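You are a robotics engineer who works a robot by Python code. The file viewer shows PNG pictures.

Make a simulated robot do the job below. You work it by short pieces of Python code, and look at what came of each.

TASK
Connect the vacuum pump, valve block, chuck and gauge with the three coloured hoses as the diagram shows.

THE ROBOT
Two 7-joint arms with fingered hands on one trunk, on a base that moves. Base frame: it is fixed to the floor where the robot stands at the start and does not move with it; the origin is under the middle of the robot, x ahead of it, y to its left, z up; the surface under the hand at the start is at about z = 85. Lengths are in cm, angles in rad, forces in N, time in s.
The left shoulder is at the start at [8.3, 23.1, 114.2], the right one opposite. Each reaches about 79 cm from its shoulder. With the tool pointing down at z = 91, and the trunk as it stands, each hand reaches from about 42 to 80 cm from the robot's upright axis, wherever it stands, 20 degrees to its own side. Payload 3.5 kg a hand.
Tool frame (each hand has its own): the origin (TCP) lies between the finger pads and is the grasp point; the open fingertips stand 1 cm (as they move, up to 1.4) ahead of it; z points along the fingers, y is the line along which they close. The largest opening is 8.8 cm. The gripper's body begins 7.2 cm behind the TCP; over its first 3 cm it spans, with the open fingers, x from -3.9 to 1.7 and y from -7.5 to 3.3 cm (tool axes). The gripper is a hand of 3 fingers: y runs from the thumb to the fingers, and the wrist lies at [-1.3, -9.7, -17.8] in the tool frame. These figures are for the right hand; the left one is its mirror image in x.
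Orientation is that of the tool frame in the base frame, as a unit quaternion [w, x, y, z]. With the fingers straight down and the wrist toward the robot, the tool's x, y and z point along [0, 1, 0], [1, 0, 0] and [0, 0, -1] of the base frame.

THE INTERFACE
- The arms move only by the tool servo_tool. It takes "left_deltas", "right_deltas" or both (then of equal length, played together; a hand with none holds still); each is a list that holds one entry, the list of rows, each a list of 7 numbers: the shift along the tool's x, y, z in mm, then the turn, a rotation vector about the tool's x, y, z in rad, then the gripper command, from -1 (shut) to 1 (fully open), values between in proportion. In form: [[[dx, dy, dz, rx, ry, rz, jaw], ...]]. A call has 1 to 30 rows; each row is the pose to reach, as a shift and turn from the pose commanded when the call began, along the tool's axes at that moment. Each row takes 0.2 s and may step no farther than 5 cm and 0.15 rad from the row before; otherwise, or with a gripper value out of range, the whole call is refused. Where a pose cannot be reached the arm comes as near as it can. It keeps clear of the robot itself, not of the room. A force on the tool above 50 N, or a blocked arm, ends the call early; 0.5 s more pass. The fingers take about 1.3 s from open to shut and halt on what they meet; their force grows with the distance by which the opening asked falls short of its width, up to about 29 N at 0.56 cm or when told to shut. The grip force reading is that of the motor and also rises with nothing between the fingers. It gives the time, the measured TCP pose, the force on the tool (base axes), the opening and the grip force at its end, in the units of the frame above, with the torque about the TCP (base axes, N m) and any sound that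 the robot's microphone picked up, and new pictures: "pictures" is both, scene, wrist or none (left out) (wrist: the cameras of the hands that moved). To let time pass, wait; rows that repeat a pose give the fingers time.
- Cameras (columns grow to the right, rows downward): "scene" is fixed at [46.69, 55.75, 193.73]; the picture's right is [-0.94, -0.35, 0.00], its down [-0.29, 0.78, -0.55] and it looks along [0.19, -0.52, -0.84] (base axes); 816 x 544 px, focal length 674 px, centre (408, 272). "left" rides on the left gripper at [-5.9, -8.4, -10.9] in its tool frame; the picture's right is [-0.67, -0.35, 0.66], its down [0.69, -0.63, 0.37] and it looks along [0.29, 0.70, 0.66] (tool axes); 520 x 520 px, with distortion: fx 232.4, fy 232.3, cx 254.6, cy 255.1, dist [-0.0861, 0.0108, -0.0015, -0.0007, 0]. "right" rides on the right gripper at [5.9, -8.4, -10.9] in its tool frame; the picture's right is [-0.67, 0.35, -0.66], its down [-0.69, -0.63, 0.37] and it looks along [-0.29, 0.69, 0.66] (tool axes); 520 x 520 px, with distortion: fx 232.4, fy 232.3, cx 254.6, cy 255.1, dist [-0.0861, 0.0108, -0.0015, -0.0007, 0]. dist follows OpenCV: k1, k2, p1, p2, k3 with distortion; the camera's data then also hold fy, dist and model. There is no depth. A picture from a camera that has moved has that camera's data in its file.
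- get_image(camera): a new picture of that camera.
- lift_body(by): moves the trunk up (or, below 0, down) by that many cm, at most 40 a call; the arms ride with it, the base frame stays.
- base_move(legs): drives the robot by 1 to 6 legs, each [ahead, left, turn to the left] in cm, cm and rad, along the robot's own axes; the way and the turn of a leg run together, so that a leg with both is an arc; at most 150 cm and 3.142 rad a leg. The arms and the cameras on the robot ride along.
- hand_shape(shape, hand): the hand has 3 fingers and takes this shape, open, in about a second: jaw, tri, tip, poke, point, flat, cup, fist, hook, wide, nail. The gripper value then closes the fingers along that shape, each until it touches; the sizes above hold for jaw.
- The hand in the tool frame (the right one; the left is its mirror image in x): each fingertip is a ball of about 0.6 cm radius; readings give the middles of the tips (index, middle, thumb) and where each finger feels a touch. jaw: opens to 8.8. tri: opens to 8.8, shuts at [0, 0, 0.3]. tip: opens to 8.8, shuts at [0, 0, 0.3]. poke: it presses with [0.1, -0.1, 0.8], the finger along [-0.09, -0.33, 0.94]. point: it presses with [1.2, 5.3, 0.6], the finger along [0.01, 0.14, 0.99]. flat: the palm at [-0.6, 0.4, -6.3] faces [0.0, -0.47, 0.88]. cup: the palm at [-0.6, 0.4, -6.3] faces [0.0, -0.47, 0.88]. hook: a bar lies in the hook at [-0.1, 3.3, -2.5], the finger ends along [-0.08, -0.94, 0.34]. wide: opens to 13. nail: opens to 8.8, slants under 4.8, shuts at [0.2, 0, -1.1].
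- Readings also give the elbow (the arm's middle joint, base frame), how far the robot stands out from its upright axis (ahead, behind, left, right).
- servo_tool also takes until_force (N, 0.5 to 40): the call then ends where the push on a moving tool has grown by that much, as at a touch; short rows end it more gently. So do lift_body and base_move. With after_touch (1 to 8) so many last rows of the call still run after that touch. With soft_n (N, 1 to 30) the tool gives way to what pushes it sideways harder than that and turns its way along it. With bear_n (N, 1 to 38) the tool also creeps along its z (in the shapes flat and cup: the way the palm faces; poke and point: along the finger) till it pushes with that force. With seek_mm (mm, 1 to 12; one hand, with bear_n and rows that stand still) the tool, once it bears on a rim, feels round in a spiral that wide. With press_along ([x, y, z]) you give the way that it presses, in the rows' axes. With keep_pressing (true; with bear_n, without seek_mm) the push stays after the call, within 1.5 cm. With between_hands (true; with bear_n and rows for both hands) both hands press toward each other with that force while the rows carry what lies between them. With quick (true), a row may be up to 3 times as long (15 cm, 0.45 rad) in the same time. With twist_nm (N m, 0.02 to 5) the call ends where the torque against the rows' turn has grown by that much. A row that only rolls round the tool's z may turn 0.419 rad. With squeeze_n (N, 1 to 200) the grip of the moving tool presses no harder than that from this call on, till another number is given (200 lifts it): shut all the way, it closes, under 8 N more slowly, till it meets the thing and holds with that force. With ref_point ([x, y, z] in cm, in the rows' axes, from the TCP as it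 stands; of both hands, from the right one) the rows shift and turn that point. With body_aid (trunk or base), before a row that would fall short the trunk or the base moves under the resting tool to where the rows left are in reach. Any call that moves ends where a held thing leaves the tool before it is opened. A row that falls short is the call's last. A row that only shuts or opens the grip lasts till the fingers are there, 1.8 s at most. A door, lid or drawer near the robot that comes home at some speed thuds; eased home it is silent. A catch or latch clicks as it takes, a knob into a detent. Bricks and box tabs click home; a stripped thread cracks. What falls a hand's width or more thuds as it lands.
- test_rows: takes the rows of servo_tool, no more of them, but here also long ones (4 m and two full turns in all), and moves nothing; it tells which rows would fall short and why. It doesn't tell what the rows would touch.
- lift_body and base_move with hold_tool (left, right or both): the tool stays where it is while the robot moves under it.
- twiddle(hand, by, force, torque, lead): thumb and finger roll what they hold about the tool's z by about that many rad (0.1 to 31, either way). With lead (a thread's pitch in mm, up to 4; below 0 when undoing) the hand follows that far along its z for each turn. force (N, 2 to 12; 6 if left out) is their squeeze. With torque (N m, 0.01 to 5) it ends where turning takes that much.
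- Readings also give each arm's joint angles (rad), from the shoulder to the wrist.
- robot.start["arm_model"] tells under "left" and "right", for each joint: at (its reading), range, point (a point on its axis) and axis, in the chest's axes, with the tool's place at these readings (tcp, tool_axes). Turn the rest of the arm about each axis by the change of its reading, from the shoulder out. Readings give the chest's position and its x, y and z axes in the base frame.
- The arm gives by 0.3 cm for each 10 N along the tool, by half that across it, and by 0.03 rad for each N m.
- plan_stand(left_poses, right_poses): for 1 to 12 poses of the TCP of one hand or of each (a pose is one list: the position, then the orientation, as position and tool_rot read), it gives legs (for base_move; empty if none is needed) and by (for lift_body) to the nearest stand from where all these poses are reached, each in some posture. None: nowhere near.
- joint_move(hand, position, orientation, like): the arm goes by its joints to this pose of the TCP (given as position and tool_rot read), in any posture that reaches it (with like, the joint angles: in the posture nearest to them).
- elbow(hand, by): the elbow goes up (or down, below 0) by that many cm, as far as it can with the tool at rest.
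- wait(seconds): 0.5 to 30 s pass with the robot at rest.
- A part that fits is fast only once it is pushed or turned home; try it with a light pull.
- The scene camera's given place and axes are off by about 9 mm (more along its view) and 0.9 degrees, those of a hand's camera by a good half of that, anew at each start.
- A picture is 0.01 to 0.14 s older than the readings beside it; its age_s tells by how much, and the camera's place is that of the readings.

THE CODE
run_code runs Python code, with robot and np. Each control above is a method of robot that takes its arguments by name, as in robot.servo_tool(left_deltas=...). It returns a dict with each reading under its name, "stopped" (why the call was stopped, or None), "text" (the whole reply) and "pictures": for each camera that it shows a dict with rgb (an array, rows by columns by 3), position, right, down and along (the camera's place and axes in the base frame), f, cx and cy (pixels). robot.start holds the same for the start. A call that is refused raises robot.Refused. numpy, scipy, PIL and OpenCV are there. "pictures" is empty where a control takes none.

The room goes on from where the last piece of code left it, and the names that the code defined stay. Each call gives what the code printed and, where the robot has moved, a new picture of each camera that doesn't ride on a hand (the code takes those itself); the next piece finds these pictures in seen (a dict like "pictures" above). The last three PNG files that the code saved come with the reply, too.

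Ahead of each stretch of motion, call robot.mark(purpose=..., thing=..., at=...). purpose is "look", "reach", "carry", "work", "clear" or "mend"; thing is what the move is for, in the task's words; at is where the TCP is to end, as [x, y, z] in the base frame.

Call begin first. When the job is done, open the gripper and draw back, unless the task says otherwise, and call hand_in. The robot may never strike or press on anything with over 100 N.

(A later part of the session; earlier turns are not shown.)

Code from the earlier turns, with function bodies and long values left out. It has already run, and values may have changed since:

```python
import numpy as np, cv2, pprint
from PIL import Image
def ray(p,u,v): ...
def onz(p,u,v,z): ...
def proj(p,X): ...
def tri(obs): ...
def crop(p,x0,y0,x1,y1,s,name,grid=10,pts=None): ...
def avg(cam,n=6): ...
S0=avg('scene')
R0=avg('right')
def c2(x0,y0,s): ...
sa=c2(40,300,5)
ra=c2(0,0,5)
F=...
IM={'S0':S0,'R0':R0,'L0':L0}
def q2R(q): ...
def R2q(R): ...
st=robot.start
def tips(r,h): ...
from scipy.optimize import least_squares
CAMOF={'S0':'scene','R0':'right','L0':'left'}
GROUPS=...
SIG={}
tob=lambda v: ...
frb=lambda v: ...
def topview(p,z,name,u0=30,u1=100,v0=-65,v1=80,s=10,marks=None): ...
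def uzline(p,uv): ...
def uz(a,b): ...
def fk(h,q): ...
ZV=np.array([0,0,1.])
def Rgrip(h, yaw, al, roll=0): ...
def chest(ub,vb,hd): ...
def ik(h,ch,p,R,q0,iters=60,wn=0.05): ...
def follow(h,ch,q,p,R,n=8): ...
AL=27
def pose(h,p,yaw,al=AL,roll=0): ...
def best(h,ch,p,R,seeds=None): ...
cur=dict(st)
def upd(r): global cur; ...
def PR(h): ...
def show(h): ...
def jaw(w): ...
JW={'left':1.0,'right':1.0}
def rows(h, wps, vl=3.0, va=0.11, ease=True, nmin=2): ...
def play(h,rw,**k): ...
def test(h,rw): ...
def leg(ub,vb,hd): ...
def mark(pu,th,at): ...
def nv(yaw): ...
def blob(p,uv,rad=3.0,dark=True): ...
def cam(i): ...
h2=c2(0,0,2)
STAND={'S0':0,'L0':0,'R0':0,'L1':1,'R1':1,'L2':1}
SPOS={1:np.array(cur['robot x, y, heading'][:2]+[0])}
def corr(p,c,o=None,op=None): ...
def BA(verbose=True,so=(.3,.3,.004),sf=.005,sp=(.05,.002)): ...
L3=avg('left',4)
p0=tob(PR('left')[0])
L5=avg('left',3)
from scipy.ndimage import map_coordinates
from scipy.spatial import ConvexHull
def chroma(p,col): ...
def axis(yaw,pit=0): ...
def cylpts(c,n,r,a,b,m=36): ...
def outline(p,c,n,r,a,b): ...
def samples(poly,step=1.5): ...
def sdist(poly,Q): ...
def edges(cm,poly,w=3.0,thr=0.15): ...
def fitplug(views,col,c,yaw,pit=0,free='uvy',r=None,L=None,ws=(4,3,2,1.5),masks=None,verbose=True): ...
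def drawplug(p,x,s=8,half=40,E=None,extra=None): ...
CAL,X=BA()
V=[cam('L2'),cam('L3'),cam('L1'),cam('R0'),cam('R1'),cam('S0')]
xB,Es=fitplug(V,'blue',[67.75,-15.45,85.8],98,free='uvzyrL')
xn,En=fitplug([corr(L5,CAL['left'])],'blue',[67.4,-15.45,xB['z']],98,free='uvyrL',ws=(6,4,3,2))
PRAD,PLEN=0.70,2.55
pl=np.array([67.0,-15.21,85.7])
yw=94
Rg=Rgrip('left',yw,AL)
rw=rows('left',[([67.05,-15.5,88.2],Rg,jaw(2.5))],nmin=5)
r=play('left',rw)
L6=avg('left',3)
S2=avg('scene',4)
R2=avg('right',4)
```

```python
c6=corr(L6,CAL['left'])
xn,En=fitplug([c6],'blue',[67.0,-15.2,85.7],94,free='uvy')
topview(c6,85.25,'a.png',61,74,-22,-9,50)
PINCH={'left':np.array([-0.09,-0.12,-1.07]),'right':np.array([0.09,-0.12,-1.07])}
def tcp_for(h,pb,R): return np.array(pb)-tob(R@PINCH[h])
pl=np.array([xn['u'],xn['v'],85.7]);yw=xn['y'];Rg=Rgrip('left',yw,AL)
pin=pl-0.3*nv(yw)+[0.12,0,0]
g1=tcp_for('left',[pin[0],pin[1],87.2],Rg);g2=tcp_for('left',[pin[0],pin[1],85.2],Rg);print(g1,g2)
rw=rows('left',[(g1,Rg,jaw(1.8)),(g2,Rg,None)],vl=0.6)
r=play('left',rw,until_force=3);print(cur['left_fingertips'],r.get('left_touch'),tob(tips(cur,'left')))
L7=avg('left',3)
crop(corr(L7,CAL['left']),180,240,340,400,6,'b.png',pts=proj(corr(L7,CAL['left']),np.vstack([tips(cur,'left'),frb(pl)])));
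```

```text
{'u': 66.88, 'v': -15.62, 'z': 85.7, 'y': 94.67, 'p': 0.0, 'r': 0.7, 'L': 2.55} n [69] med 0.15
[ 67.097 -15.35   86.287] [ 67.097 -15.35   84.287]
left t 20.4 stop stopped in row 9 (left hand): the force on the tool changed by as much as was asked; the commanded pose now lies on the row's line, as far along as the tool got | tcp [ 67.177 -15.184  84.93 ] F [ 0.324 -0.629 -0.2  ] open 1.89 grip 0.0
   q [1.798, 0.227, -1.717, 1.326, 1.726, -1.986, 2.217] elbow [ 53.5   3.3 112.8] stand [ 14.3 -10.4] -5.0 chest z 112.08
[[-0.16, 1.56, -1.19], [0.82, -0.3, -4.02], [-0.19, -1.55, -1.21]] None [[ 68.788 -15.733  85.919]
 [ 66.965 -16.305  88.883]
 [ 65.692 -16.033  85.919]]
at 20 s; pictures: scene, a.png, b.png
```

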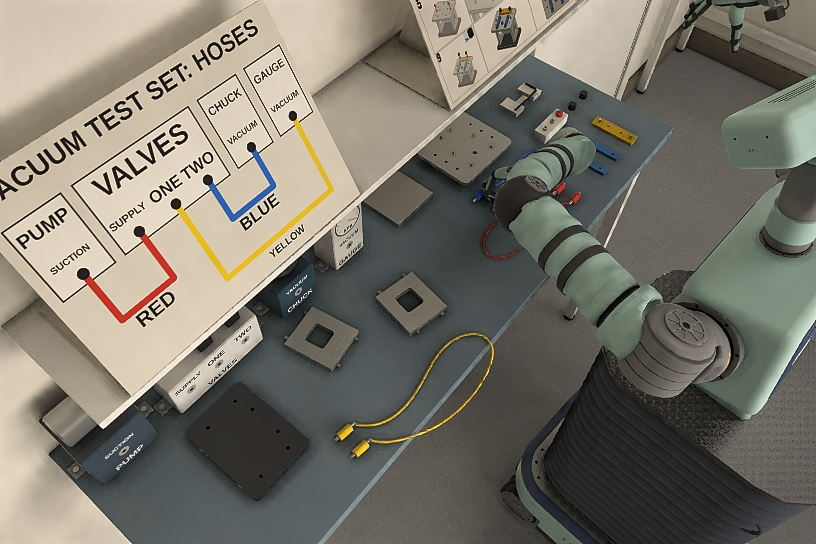

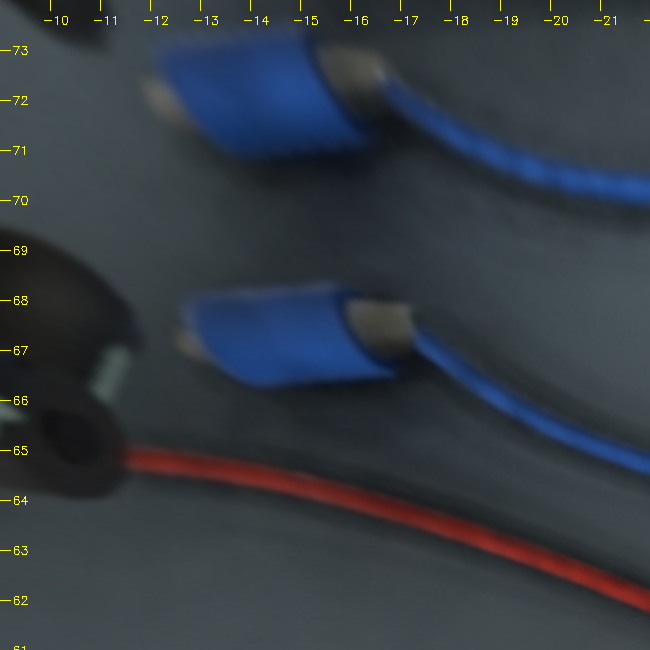

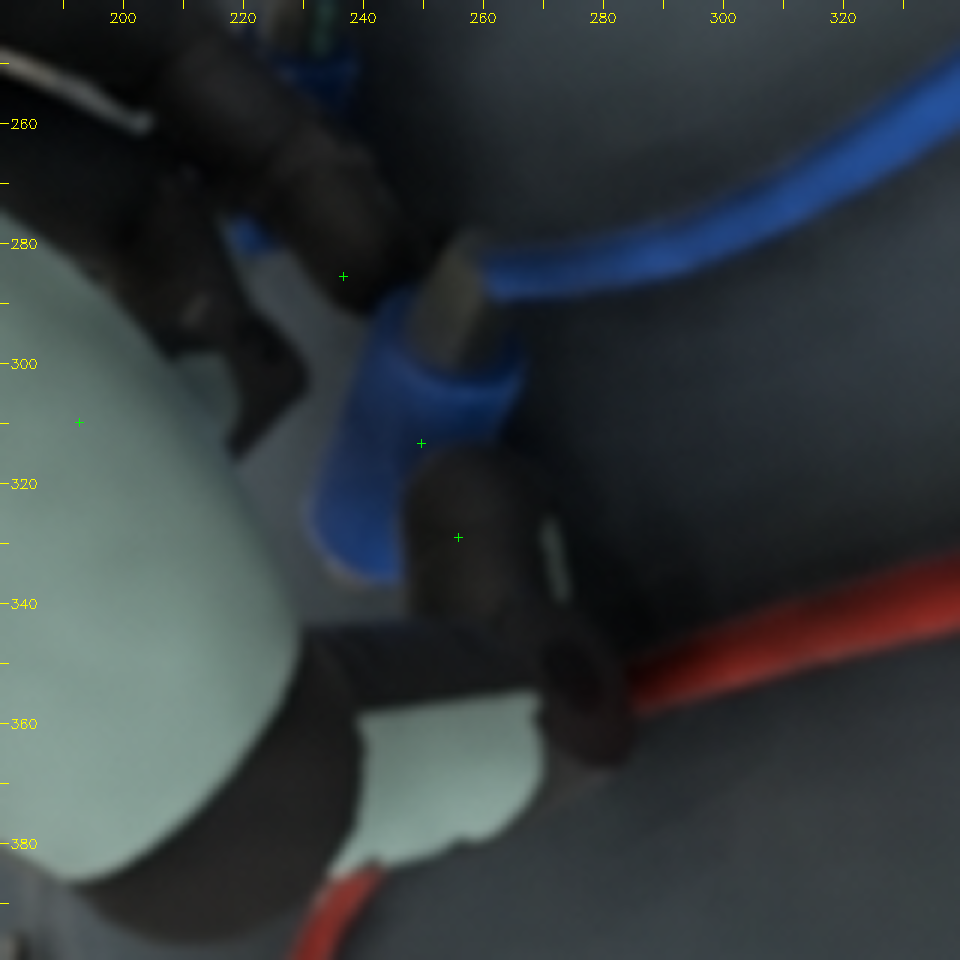

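```python
def dirtool(h,db): return [float(a) for a in PR(h)[1].T@frb(db)]
def tipinfo(h,r): print('   tips',cur[h+'_fingertips'],'touch',r.get(h+'_touch'),'\n   bench',tob(tips(cur,h))[[0,2]].round(2).tolist())
r=play('left',[[0,0,0,0,0,0,JW['left']]]*2+[[0,0,0,0,0,0,-1]],bear_n=3,squeeze_n=6,press_along=dirtool('left',[0,0,-1]));tipinfo('left',r)
L8=avg('left',3)
crop(corr(L8,CAL['left']),180,240,340,400,6,'b.png',pts=proj(corr(L8,CAL['left']),np.vstack([tips(cur,'left'),frb(pl)])));
```

```text
left t 21.5 stop None | tcp [ 67.149 -15.226  84.9  ] F [0.432 0.891 2.7  ] open 1.33 grip 5.6
   q [1.796, 0.225, -1.717, 1.325, 1.723, -1.984, 2.218] elbow [ 53.2   3.1 113. ] stand [ 14.3 -10.4] -5.0 chest z 112.09
   tips [[-0.21, 1.15, -1.09], [0.82, -0.3, -4.02], [-0.16, -1.32, -1.23]] touch [[-0.38, 0.76, -0.77], None, [-0.2, -0.72, -1.04]] 
   bench [[68.35, -15.81, 85.78], [65.89, -16.04, 85.92]]
at 21 s; pictures: scene, b.png
```

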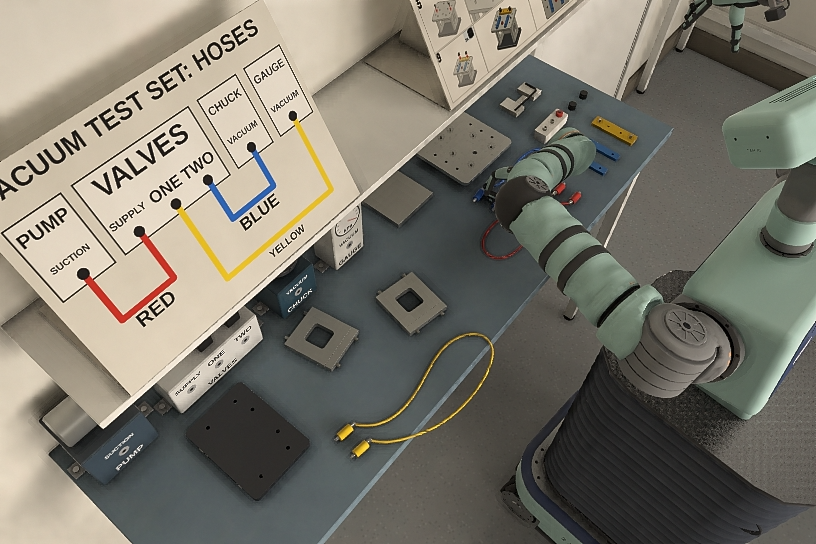

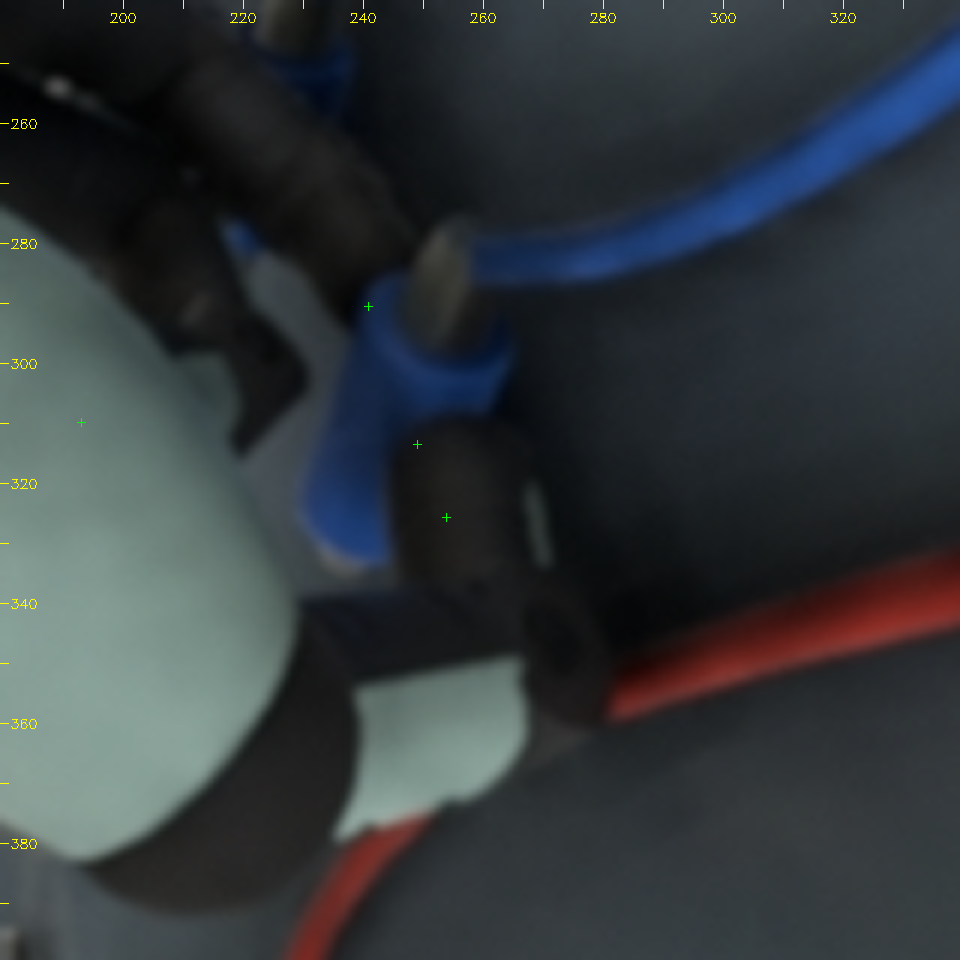

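```python
mark('carry','blue hose',[79.6,40.8,88.6])
p0=tob(PR('left')[0])
r=play('left',rows('left',[(p0+[0,0,3.5],None,None)],vl=0.8));tipinfo('left',r)
L9=avg('left',3)
crop(corr(L9,CAL['left']),180,240,340,400,6,'b.png',pts=proj(corr(L9,CAL['left']),tips(cur,'left')));
```

```text
left t 23.2 stop None | tcp [ 67.015 -15.42   88.26 ] F [-0.632 -0.007 -0.3  ] open 0.99 grip 2.8
   q [1.864, 0.264, -1.695, 1.372, 1.801, -2.026, 2.224] elbow [ 53.5   3.4 115.2] stand [ 14.3 -10.4] -5.0 chest z 112.09
   tips [[-0.28, 1.14, -1.06], [0.8, -0.26, -4.58], [-0.24, -1.25, -1.08]] touch [[-0.34, 0.59, -0.94], None, [-0.21, -0.72, -1.17]] 
   bench [[68.21, -16.06, 89.08], [65.83, -16.23, 89.11]]
at 23 s; pictures: scene, b.png
```

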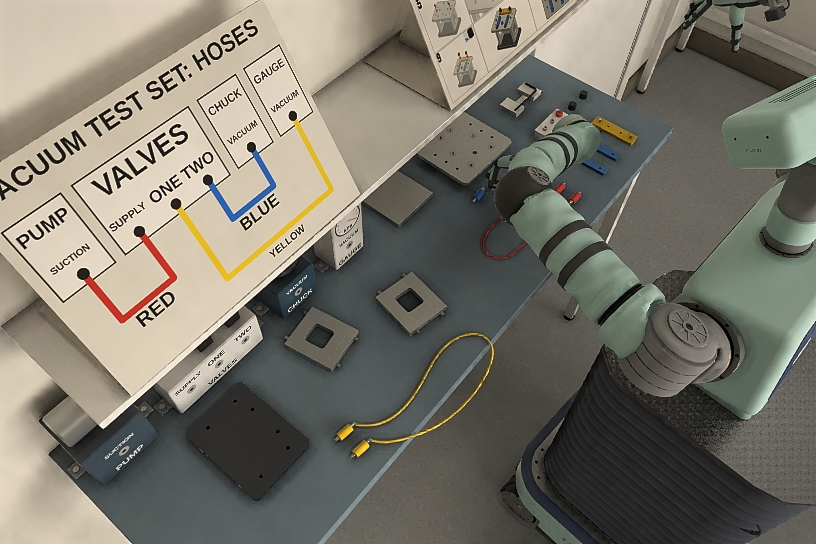

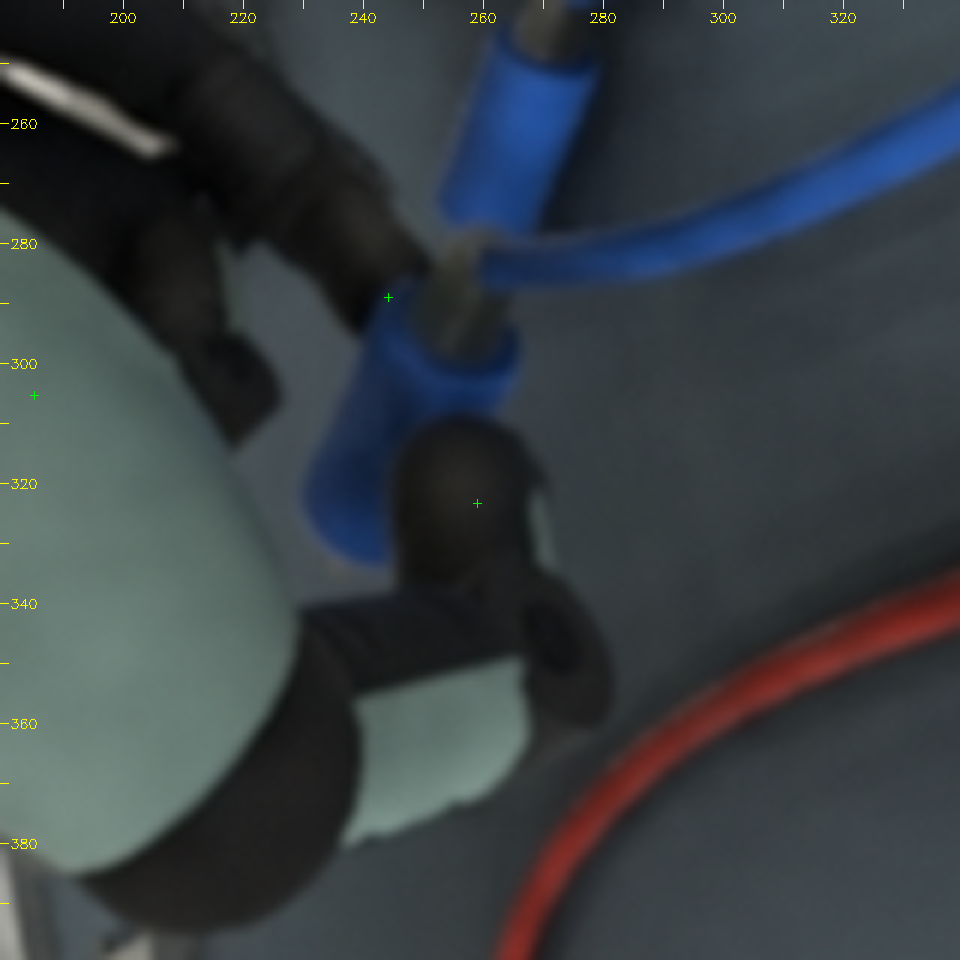

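```python
p0=tob(PR('left')[0])
r=play('left',rows('left',[(p0+[0,0.5,1.5],None,None)],vl=0.5,nmin=5),squeeze_n=14);tipinfo('left',r)
L10=avg('left',3)
crop(corr(L10,CAL['left']),180,240,340,400,6,'b.png',pts=proj(corr(L10,CAL['left']),tips(cur,'left')));
crop(L10,0,0,520,520,2,'a.png',grid=20);
```

```text
left t 24.6 stop None | tcp [ 66.972 -14.991  89.68 ] F [-0.342 -0.542 -0.2  ] open 0.98 grip 6.2
   q [1.892, 0.295, -1.688, 1.408, 1.833, -2.042, 2.231] elbow [ 53.3   4.3 116.6] stand [ 14.3 -10.4] -5.0 chest z 112.09
   tips [[-0.31, 0.95, -1.11], [0.76, -0.22, -4.84], [-0.21, -1.28, -1.14]] touch [[-0.29, 0.55, -1.01], None, [-0.16, -0.75, -1.03]] 
   bench [[67.98, -15.69, 90.53], [65.75, -15.8, 90.6]]
at 25 s; pictures: scene, b.png, a.png
```

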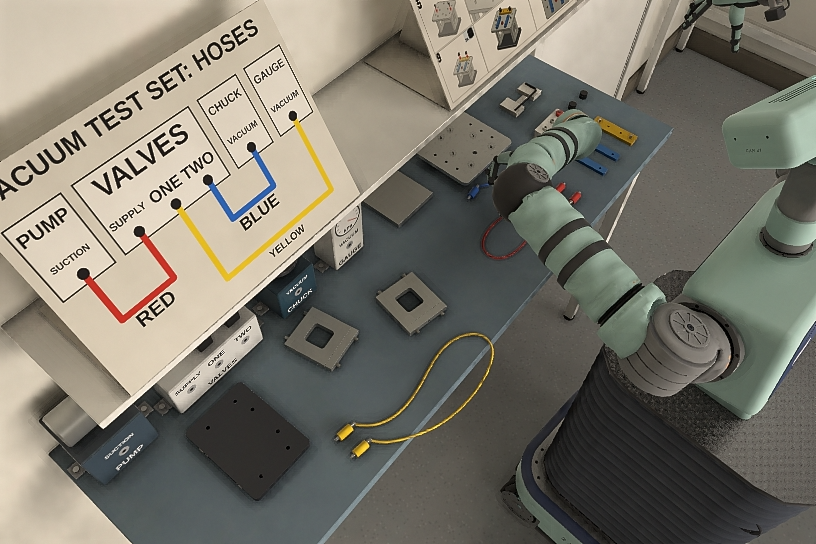

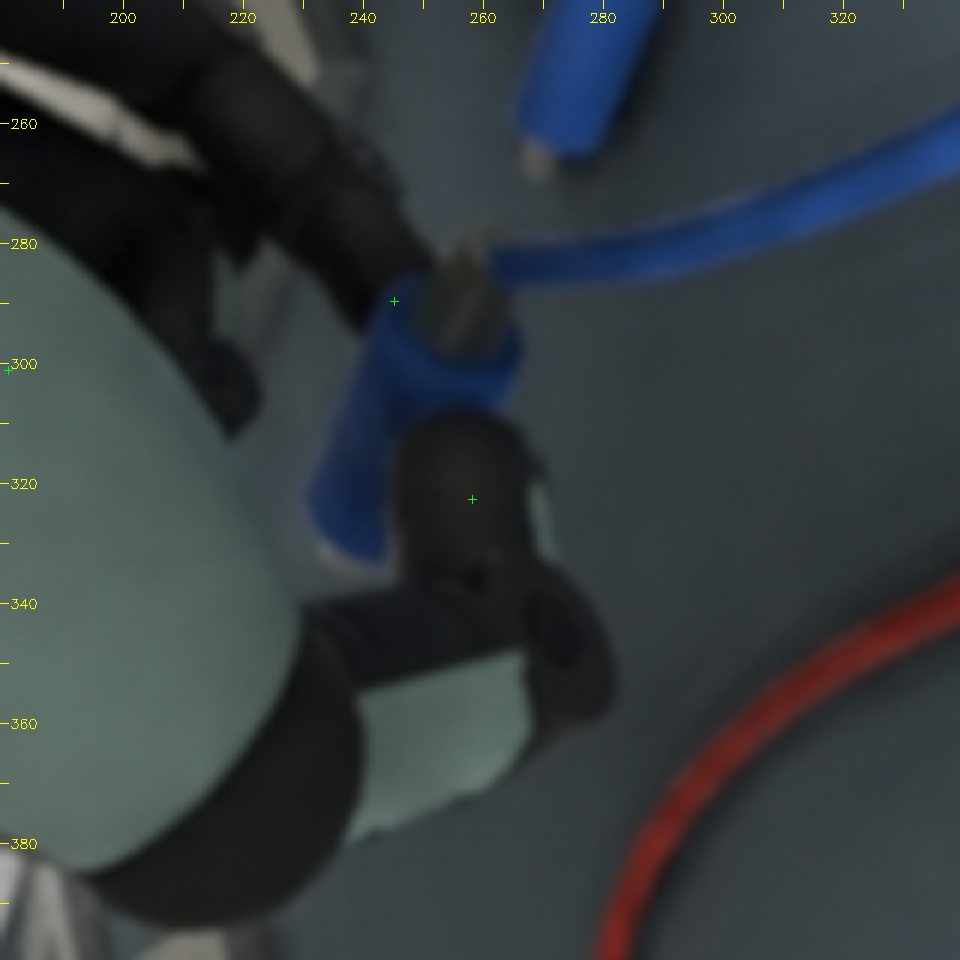

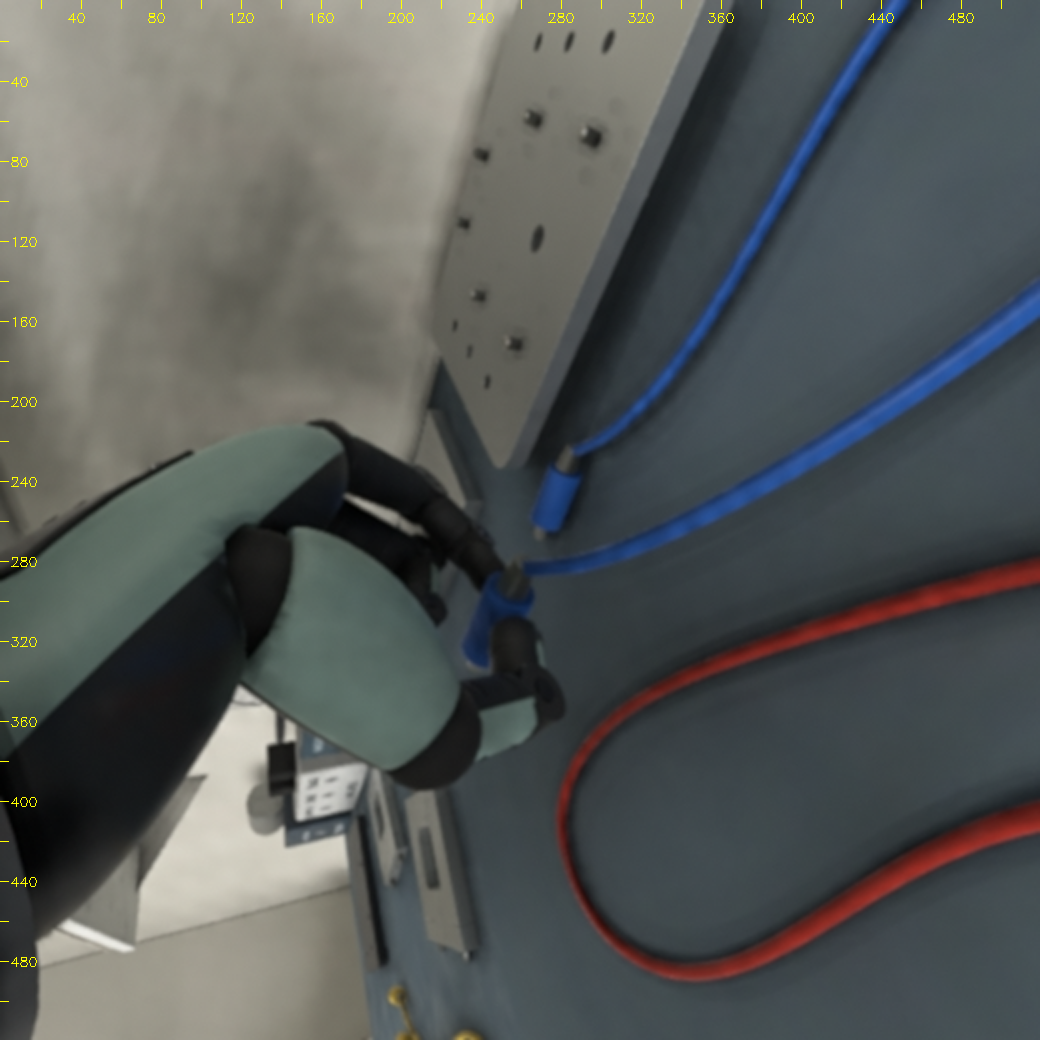

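```python
rw=rows('left',[([66.5,-10,94],Rgrip('left',65,AL),None),([66,0.5,96],Rgrip('left',-5,AL),None)],vl=2.5,va=0.11);test('left',rw)
r=play('left',rw);tipinfo('left',r)
L11=avg('left',3)
crop(L11,0,0,520,520,2,'a.png',grid=20);
crop(seen['scene'] if False else avg('scene',2),380,90,620,290,5,'b.png');
```

```text
18 rows: every row is in reach
left fingertips at the last pose, as now bent (base frame): [[61.6, -21.5, 96.8], [61.4, -20.1, 100.7], [62.5, -19.6, 96.9]]
left t 28.7 stop None | tcp [66.085  0.713 95.95 ] F [ 0.36  -1.039 -0.1  ] open 0.9 grip 6.8
   q [1.553, 1.379, -1.384, 2.059, 1.862, -0.691, -0.553] elbow [ 44.2  34.8 117.6] stand [ 14.3 -10.4] -5.0 chest z 112.12
   tips [[-0.18, 1.01, -0.99], [0.76, -0.22, -4.84], [-0.21, -1.28, -1.14]] touch [[-0.4, 0.62, -0.99], None, [-0.23, -0.8, -1.13]] 
   bench [[65.39, -0.24, 96.76], [65.49, 2.06, 96.86]]
at 29 s; pictures: scene, a.png, b.png
```

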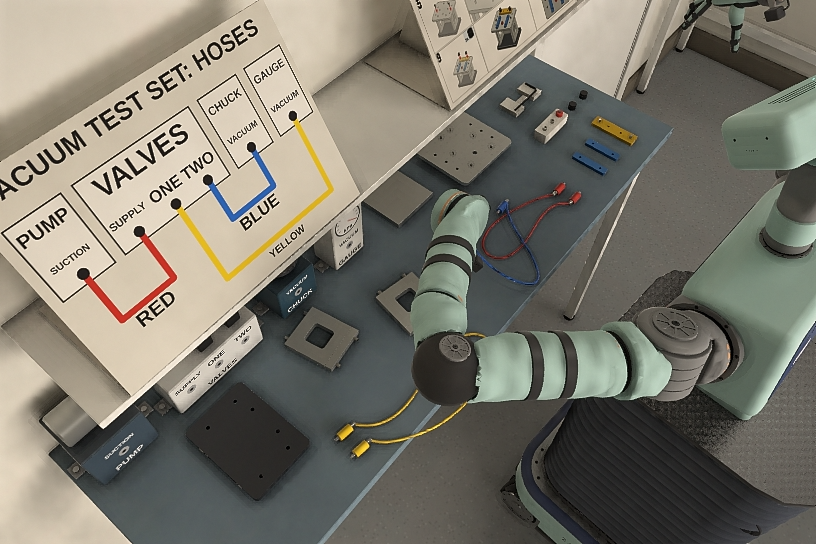

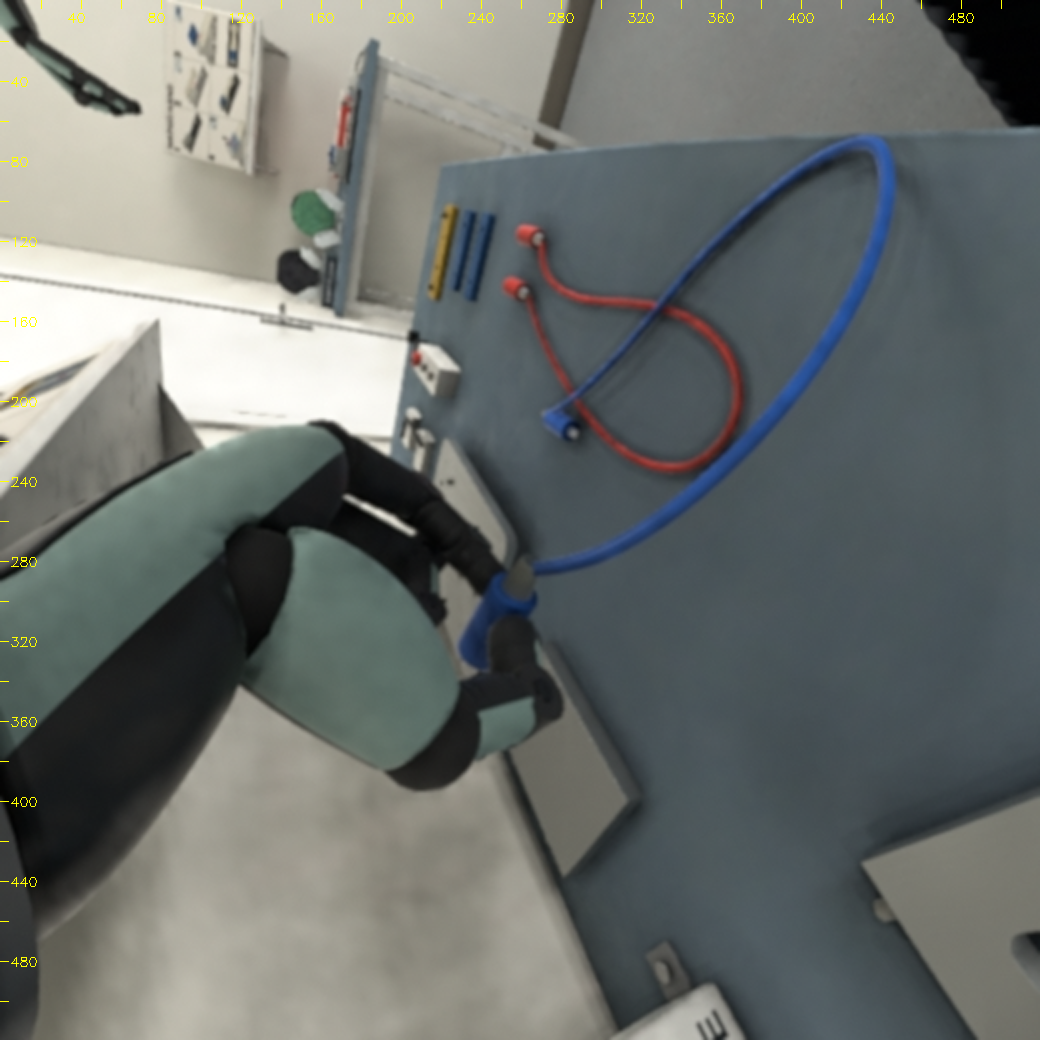

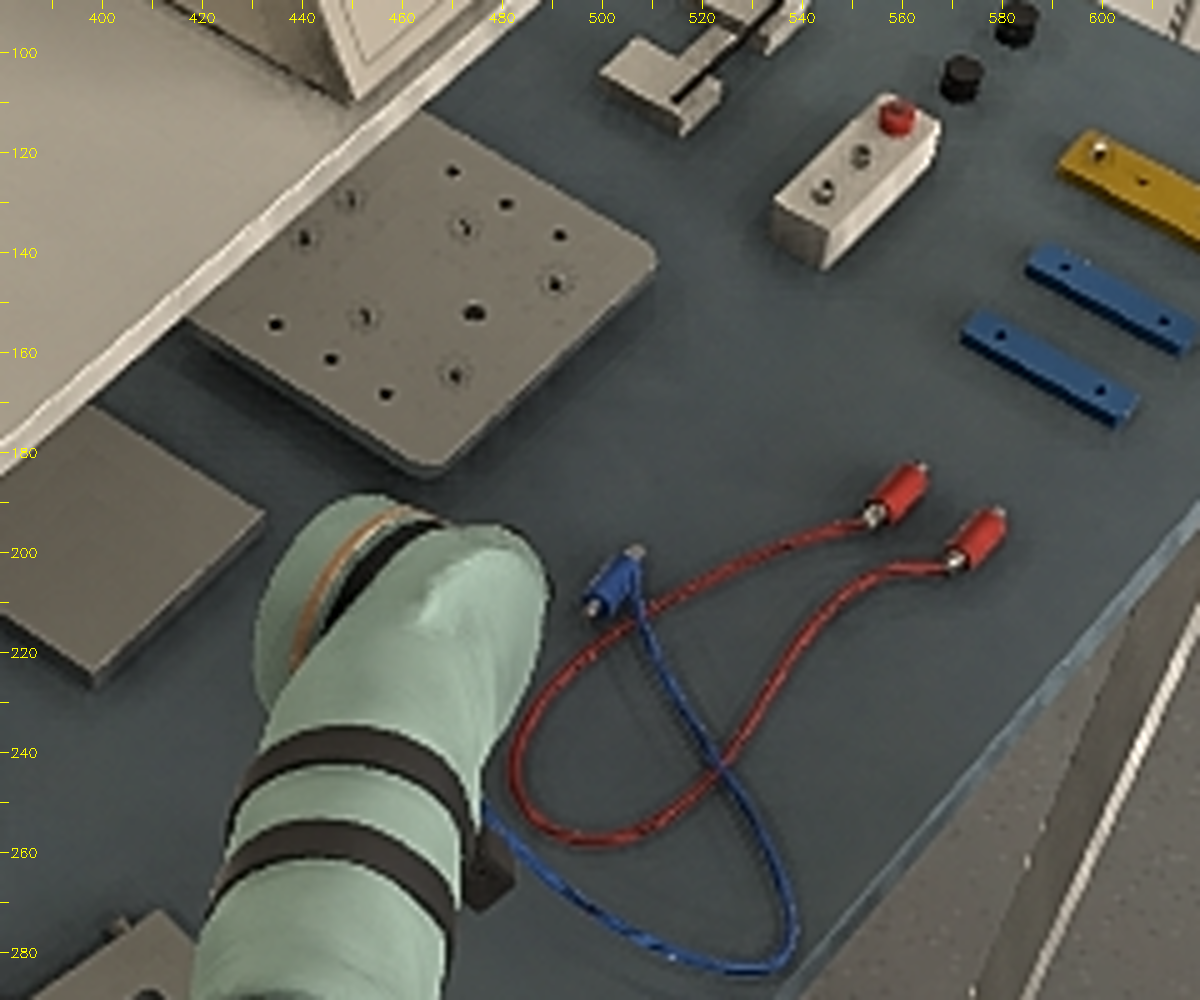

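```python
lg=leg(18,24,0);print(lg)
r=upd(robot.base_move(legs=[lg]));show('left');tipinfo('left',r);show('right')
L12=avg('left',4);R3=avg('right',4);S3=avg('scene',3)
crop(L12,0,0,520,520,2,'a.png',grid=20);crop(R3,0,0,520,520,2,'b.png',grid=20);
```

```text
[2.2059448810200393, 34.54174027764342, 0.08664211286908302]
left t 31.1 stop None | tcp [68.673 39.813 95.96 ] F [ 0.007 -0.632  1.   ] open 0.91 grip 6.2
   q [1.553, 1.379, -1.384, 2.061, 1.861, -0.691, -0.55] elbow [ 44.   72.1 117.7] stand [18.  24.7] 0.2 chest z 112.1
   tips [[-0.34, 0.85, -1.03], [0.76, -0.22, -4.84], [-0.31, -1.2, -1.16]] touch [[-0.19, 0.54, -1.02], None, [-0.25, -0.77, -1.16]] 
   bench [[67.91, 38.96, 96.73], [67.87, 41.01, 96.85]]
right t 31.1 stop None | tcp [ 55.463 -12.224 116.41 ] F [0.156 0.16  0.1  ] open 8.76 grip 0.1
   q [0.904, 2.508, -0.445, 2.145, 2.538, -1.086, 0.642] elbow [ 17.6 -19.3 132.7] stand [18.  24.7] 0.2 chest z 112.1
at 31 s; pictures: scene, a.png, b.png
```

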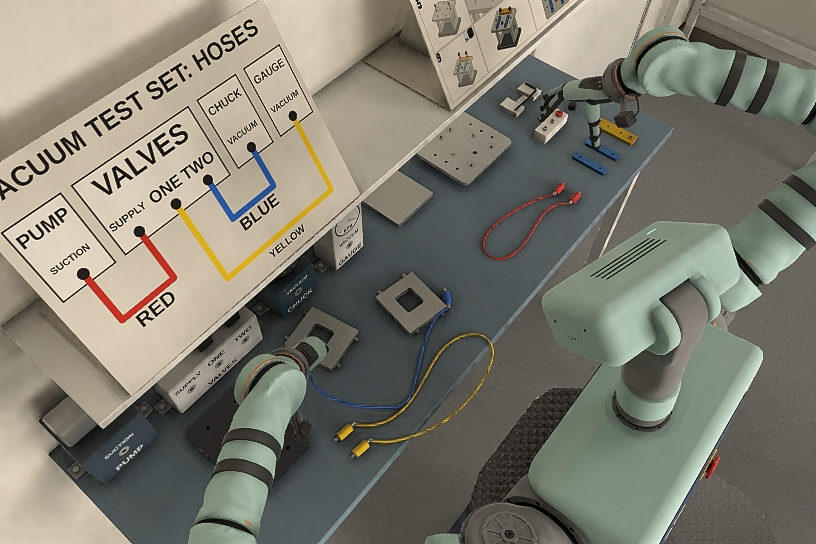

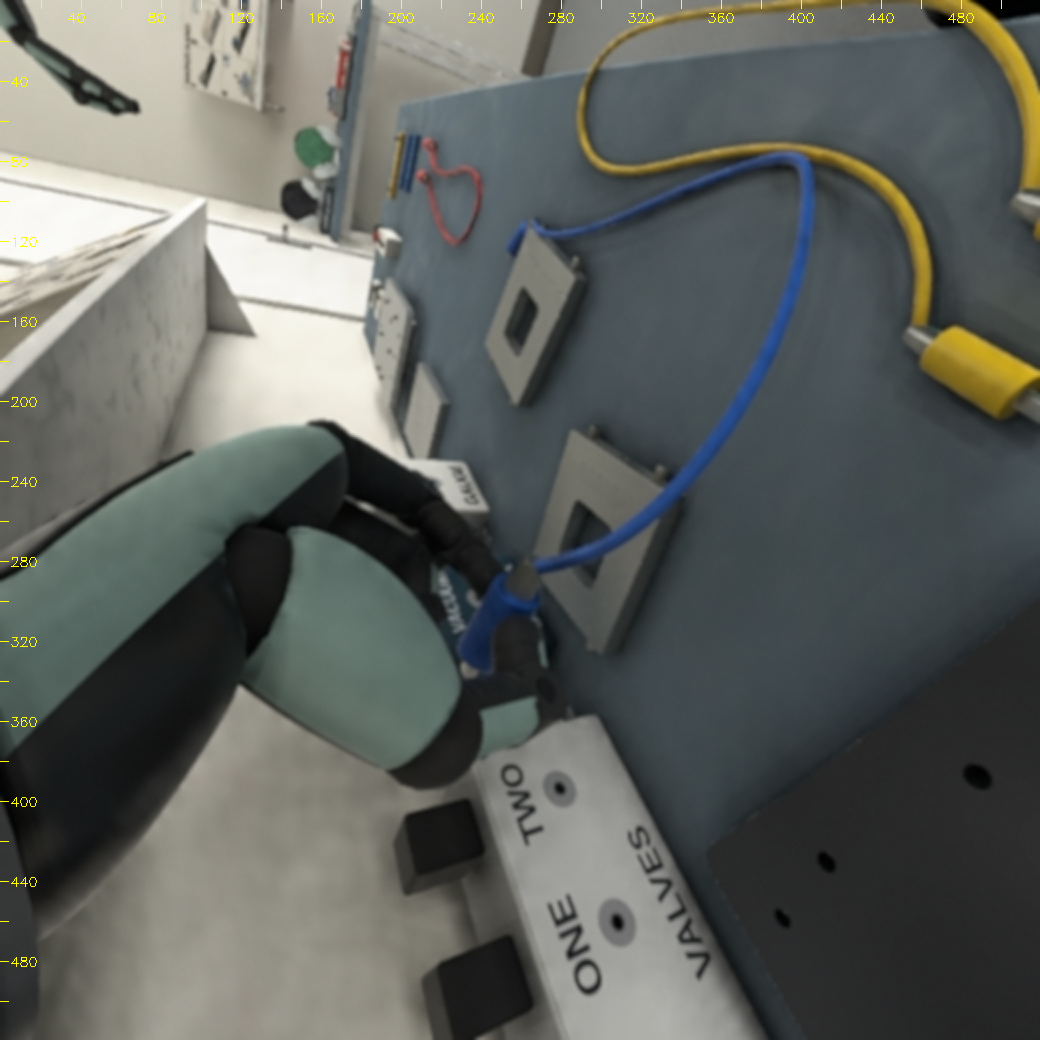

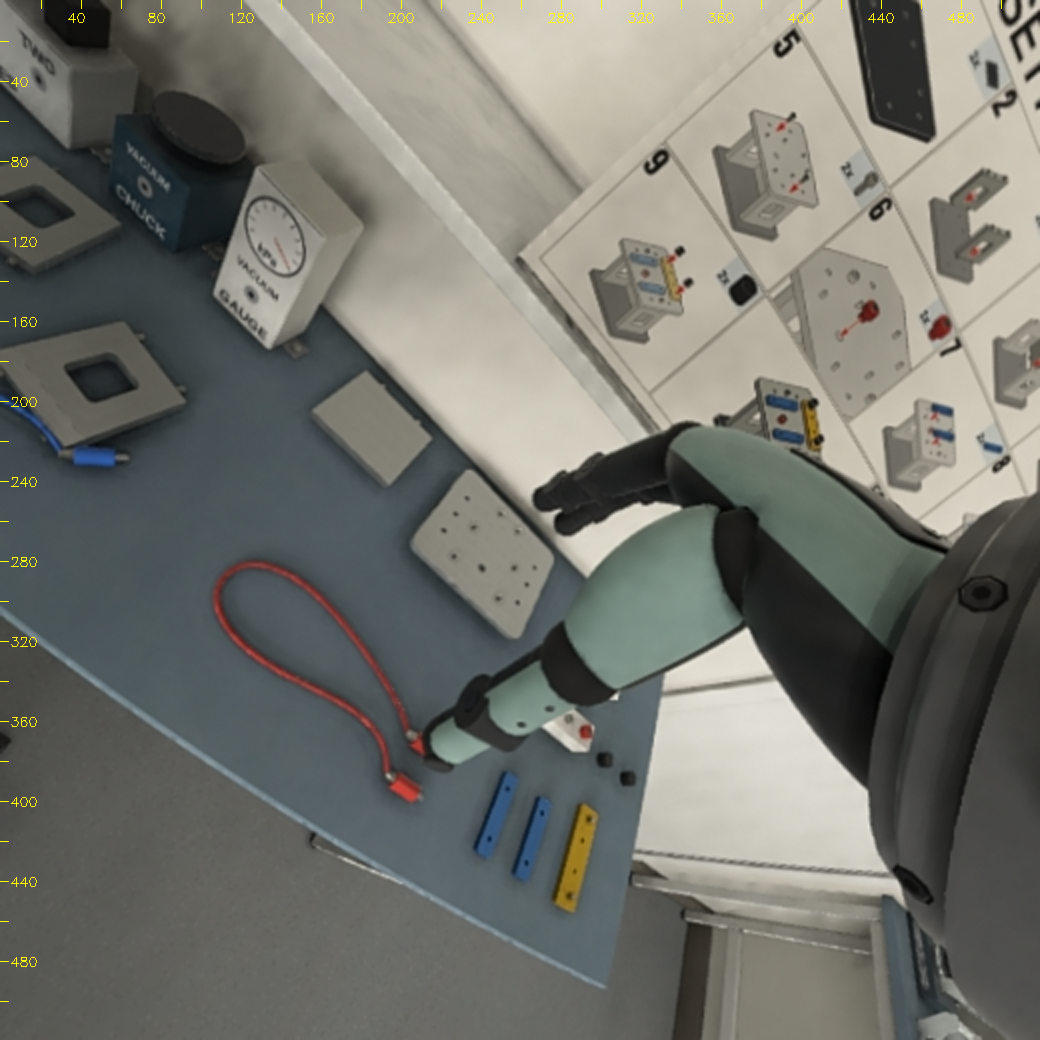

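```python
SPOS[2]=np.array(cur['robot x, y, heading'][:2]+[0])
def addim(name,p,c,s): IM[name]=p;CAMOF[name]=c;STAND[name]=s
addim('L12',L12,'left',2);addim('R3',R3,'right',2)
def addfeat(i,ks,rad=3,tol=6):
    for k in ks:
        u=proj(cam(i),X[k])[0]
        if 6<u[0]<513 and 6<u[1]<513:
            b=blob(IM[i],u,rad);print(i,k,u,None if b is None else np.array(b)-u)
            if b and np.linalg.norm(b-u)<tol: F[k][i]=b
for k,uv,rad in [('two',(560,789),5),('one',(617,922),6),('bp1',(782,918),7)]:
    F[k]['L12']=blob(L12,h2(*uv),rad);print(k,F[k]['L12'],proj(cam('L12'),X[k]))
F['bp3']['L12']=blob(L12,h2(977,777),9);print(F['bp3']['L12'],proj(cam('L12'),X['bp3']))
F['bp4']={'S0':blob(S0,sa(1062,547),2.8),'L12':blob(L12,h2(826,861),7),'R0':blob(R0,ra(438,167),2.5)}
GROUPS[2].append('bp4')
addfeat('R3',['gp_big','gp1','gp2','gp5','gp6','gp7','bb1','bb2','yb1','yb2'],3)
addfeat('R3',['two','gauge','chuck'],2.2)
CAL,X=BA()
for k in ['pump','supply','one','two','chuck','gauge','v_bl','g_br','redA','redB','yelA','yelB','bp1']: print(k,tob(X[k]))
```

```text
two (279.4416015349232, 393.8047965051167) [[277.973 394.08 ]]
one (308.31570910828594, 460.7040027239315) [[306.111 459.911]]
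bp1 (390.82827036133494, 458.8941870835641) [[388.111 457.628]]
(488.3611180540596, 387.5855102123962) [[484.502 387.764]]
R3 gp_big [240.55  283.552] [-0.106  0.111]
R3 gp1 [221.399 264.971] [ 0.105 -0.257]
R3 gp2 [227.351 256.577] [ 0.056 -0.066]
R3 gp5 [258.721 300.696] [-0.305  0.116]
R3 gp6 [262.984 291.525] [-0.069  0.31 ]
R3 gp7 [266.977 282.889] [-0.212  0.544]
R3 bb1 [270.656 406.204] [-0.077 -0.082]
R3 bb2 [262.65  431.199] [ 0.089 -0.23 ]
R3 yb1 [290.697 419.949] [ 0.088 -0.132]
R3 yb2 [286.746 435.214] [0.143 0.083]
R3 two [19.176 37.833] [-0.407  1.415]
R3 gauge [125.452 145.957] [-0.38   0.986]
R3 chuck [72.173 91.884] [-0.534  0.999]
cost 46.26677701895415 {'scene': array([-0.022, -0.125,  0.744,  0.014,  0.02 , -0.007, -0.   ]), 'left': array([-0.063, -0.19 ,  1.299,  0.017,  0.01 ,  0.006,  0.001]), 'right': array([-0.333, -0.037, -0.328,  0.007, -0.007, -0.001, -0.002])} {1: array([-0.013, -0.052, -0.   ]), 2: array([ 0.045,  0.022, -0.001])}
  res L0 f1c [-1.191 -0.8  ]
  res L0 known [-2.654 -0.697]
  res L0 known [-2.016 -1.023]
  res L0 known [-2.942 -1.785]
  res R0 known [-1.015 -1.002]
  res L2 known [1.741 1.123]
pump [81.813 66.356 89.459]
supply [81.791 52.772 89.457]
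one [81.76  46.773 89.464]
two [81.759 40.778 89.476]
chuck [81.713 27.827 89.485]
gauge [81.668 14.042 89.486]
v_bl [81.856 56.144 85.176]
g_br [81.811 10.142 85.181]
redA [ 59.501 -27.51   85.849]
redB [ 55.594 -27.435  85.849]
yelA [58.411 41.272 85.854]
yelB [54.562 41.637 85.849]
bp1 [76.147 49.176 86.328]
at 31 s; pictures: none, as the robot has not moved
```

```python
def camtool(h):
    sg=1 if h=='right' else -1
    p=IM['L0' if h=='left' else 'R0'];R=q2R(st[h+'_tool_rot']);q=corr(p,CAL[h])
    q['position']=R.T@(q['position']-st[h+'_position'])
    for k in ['right','down','along']: q[k]=R.T@q[k]
    return q
def nose_tool(h,al,ya=0):
    a=np.radians(al);b=np.radians(ya);sg=1 if h=='left' else -1
    return np.array([sg*np.cos(a)*np.cos(b),np.sin(b),np.sin(a)*np.cos(b)])
def inhand(h,img,col,pin,x0=None,sp=0.08,name='a.png'):
    q=camtool(h);q['rgb']=img['rgb'];cm=chroma(q,col);g=cv2.GaussianBlur(img['rgb'].astype(np.float32).mean(2),(0,0),.7)
    x=np.r_[pin+0.3*nose_tool(h,AL),AL,0] if x0 is None else np.array(x0)
    po=lambda x:outline(q,x[:3],nose_tool(h,x[3],x[4]),PRAD,-PLEN/2,PLEN/2)
    tc=proj(q,np.array(cur[h+'_fingertips'][2]))[0]
    for w in (5,4,3,2,1.5):
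        E=edges(cm,po(x),w,0.12)
        tailc=proj(q,x[:3]-nose_tool(h,x[3],x[4])*(PLEN/2+0.6))[0]
        sg=1 if h=='left' else -1
        keep=~((np.abs(E[:,0]-tc[0])<14.5)&(E[:,1]>tc[1]-16))&(np.linalg.norm(E-tailc,axis=1)>10)
        E=E[keep]
        def res(x):
            n=nose_tool(h,x[3],x[4]);d=pin-x[:3];d=d-n*(d@n)
            e=sdist(po(x),E)/0.5
            return np.r_[e/np.sqrt(1+(e/2)**2)*0.5,d/sp,(x[3]-AL)/15,x[4]/10]
        x=least_squares(res,x,x_scale=[.1,.1,.1,3,3]).x
    n=nose_tool(h,x[3],x[4]);tip=x[:3]+n*(PLEN/2+0.8)
    print('centre',x[:3],'tilt %.1f yaw %.1f'%(x[3],x[4]),'pinch behind centre %.2f'%((x[:3]-pin)@n),'nose tip',tip,'n',len(E),'med',np.median(np.abs(sdist(po(x),E))).round(2))
    u,v=proj(q,x[:3])[0];x0_,y0_=int(u-45),int(v-45);s=10
    im=crop(q,x0_,y0_,x0_+90,y0_+90,s,None,pts=proj(q,np.array(cur[h+'_fingertips'])));im=np.clip(255*(im/255.)**0.65,0,255).astype(np.uint8)
    for r,a,b,colr in [(PRAD,-PLEN/2,PLEN/2,(0,255,0)),(0.27,PLEN/2,PLEN/2+0.8,(255,0,255)),(0.45,-PLEN/2-.01,-PLEN/2,(0,255,255))]:
        p_=(outline(q,x[:3],n,r,a,b)-[x0_,y0_]+.5)*s;cv2.polylines(im,[(p_*16).astype(np.int32)],True,colr,1,cv2.LINE_AA,4)
    for e in (E-[x0_,y0_]+.5)*s: cv2.circle(im,(int(e[0]),int(e[1])),2,(255,128,0),-1)
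    if name: Image.fromarray(im).save(name)
    return x,tip,n
pin=np.array([-0.26,-0.11,-1.09])
xh,tipT,nT=inhand('left',L10,'blue',pin,name='a.png')
xh,tipT,nT=inhand('left',L12,'blue',pin,name='b.png')
```

```text
centre [ 0.236 -0.103 -0.709] tilt 30.2 yaw 1.6 pinch behind centre 0.62 nose tip [ 2.028 -0.047  0.335] n 42 med 0.29
centre [ 0.19  -0.215 -0.743] tilt 23.4 yaw -0.5 pinch behind centre 0.55 nose tip [ 2.094 -0.233  0.081] n 44 med 0.2
at 31 s; pictures: a.png, b.png
```

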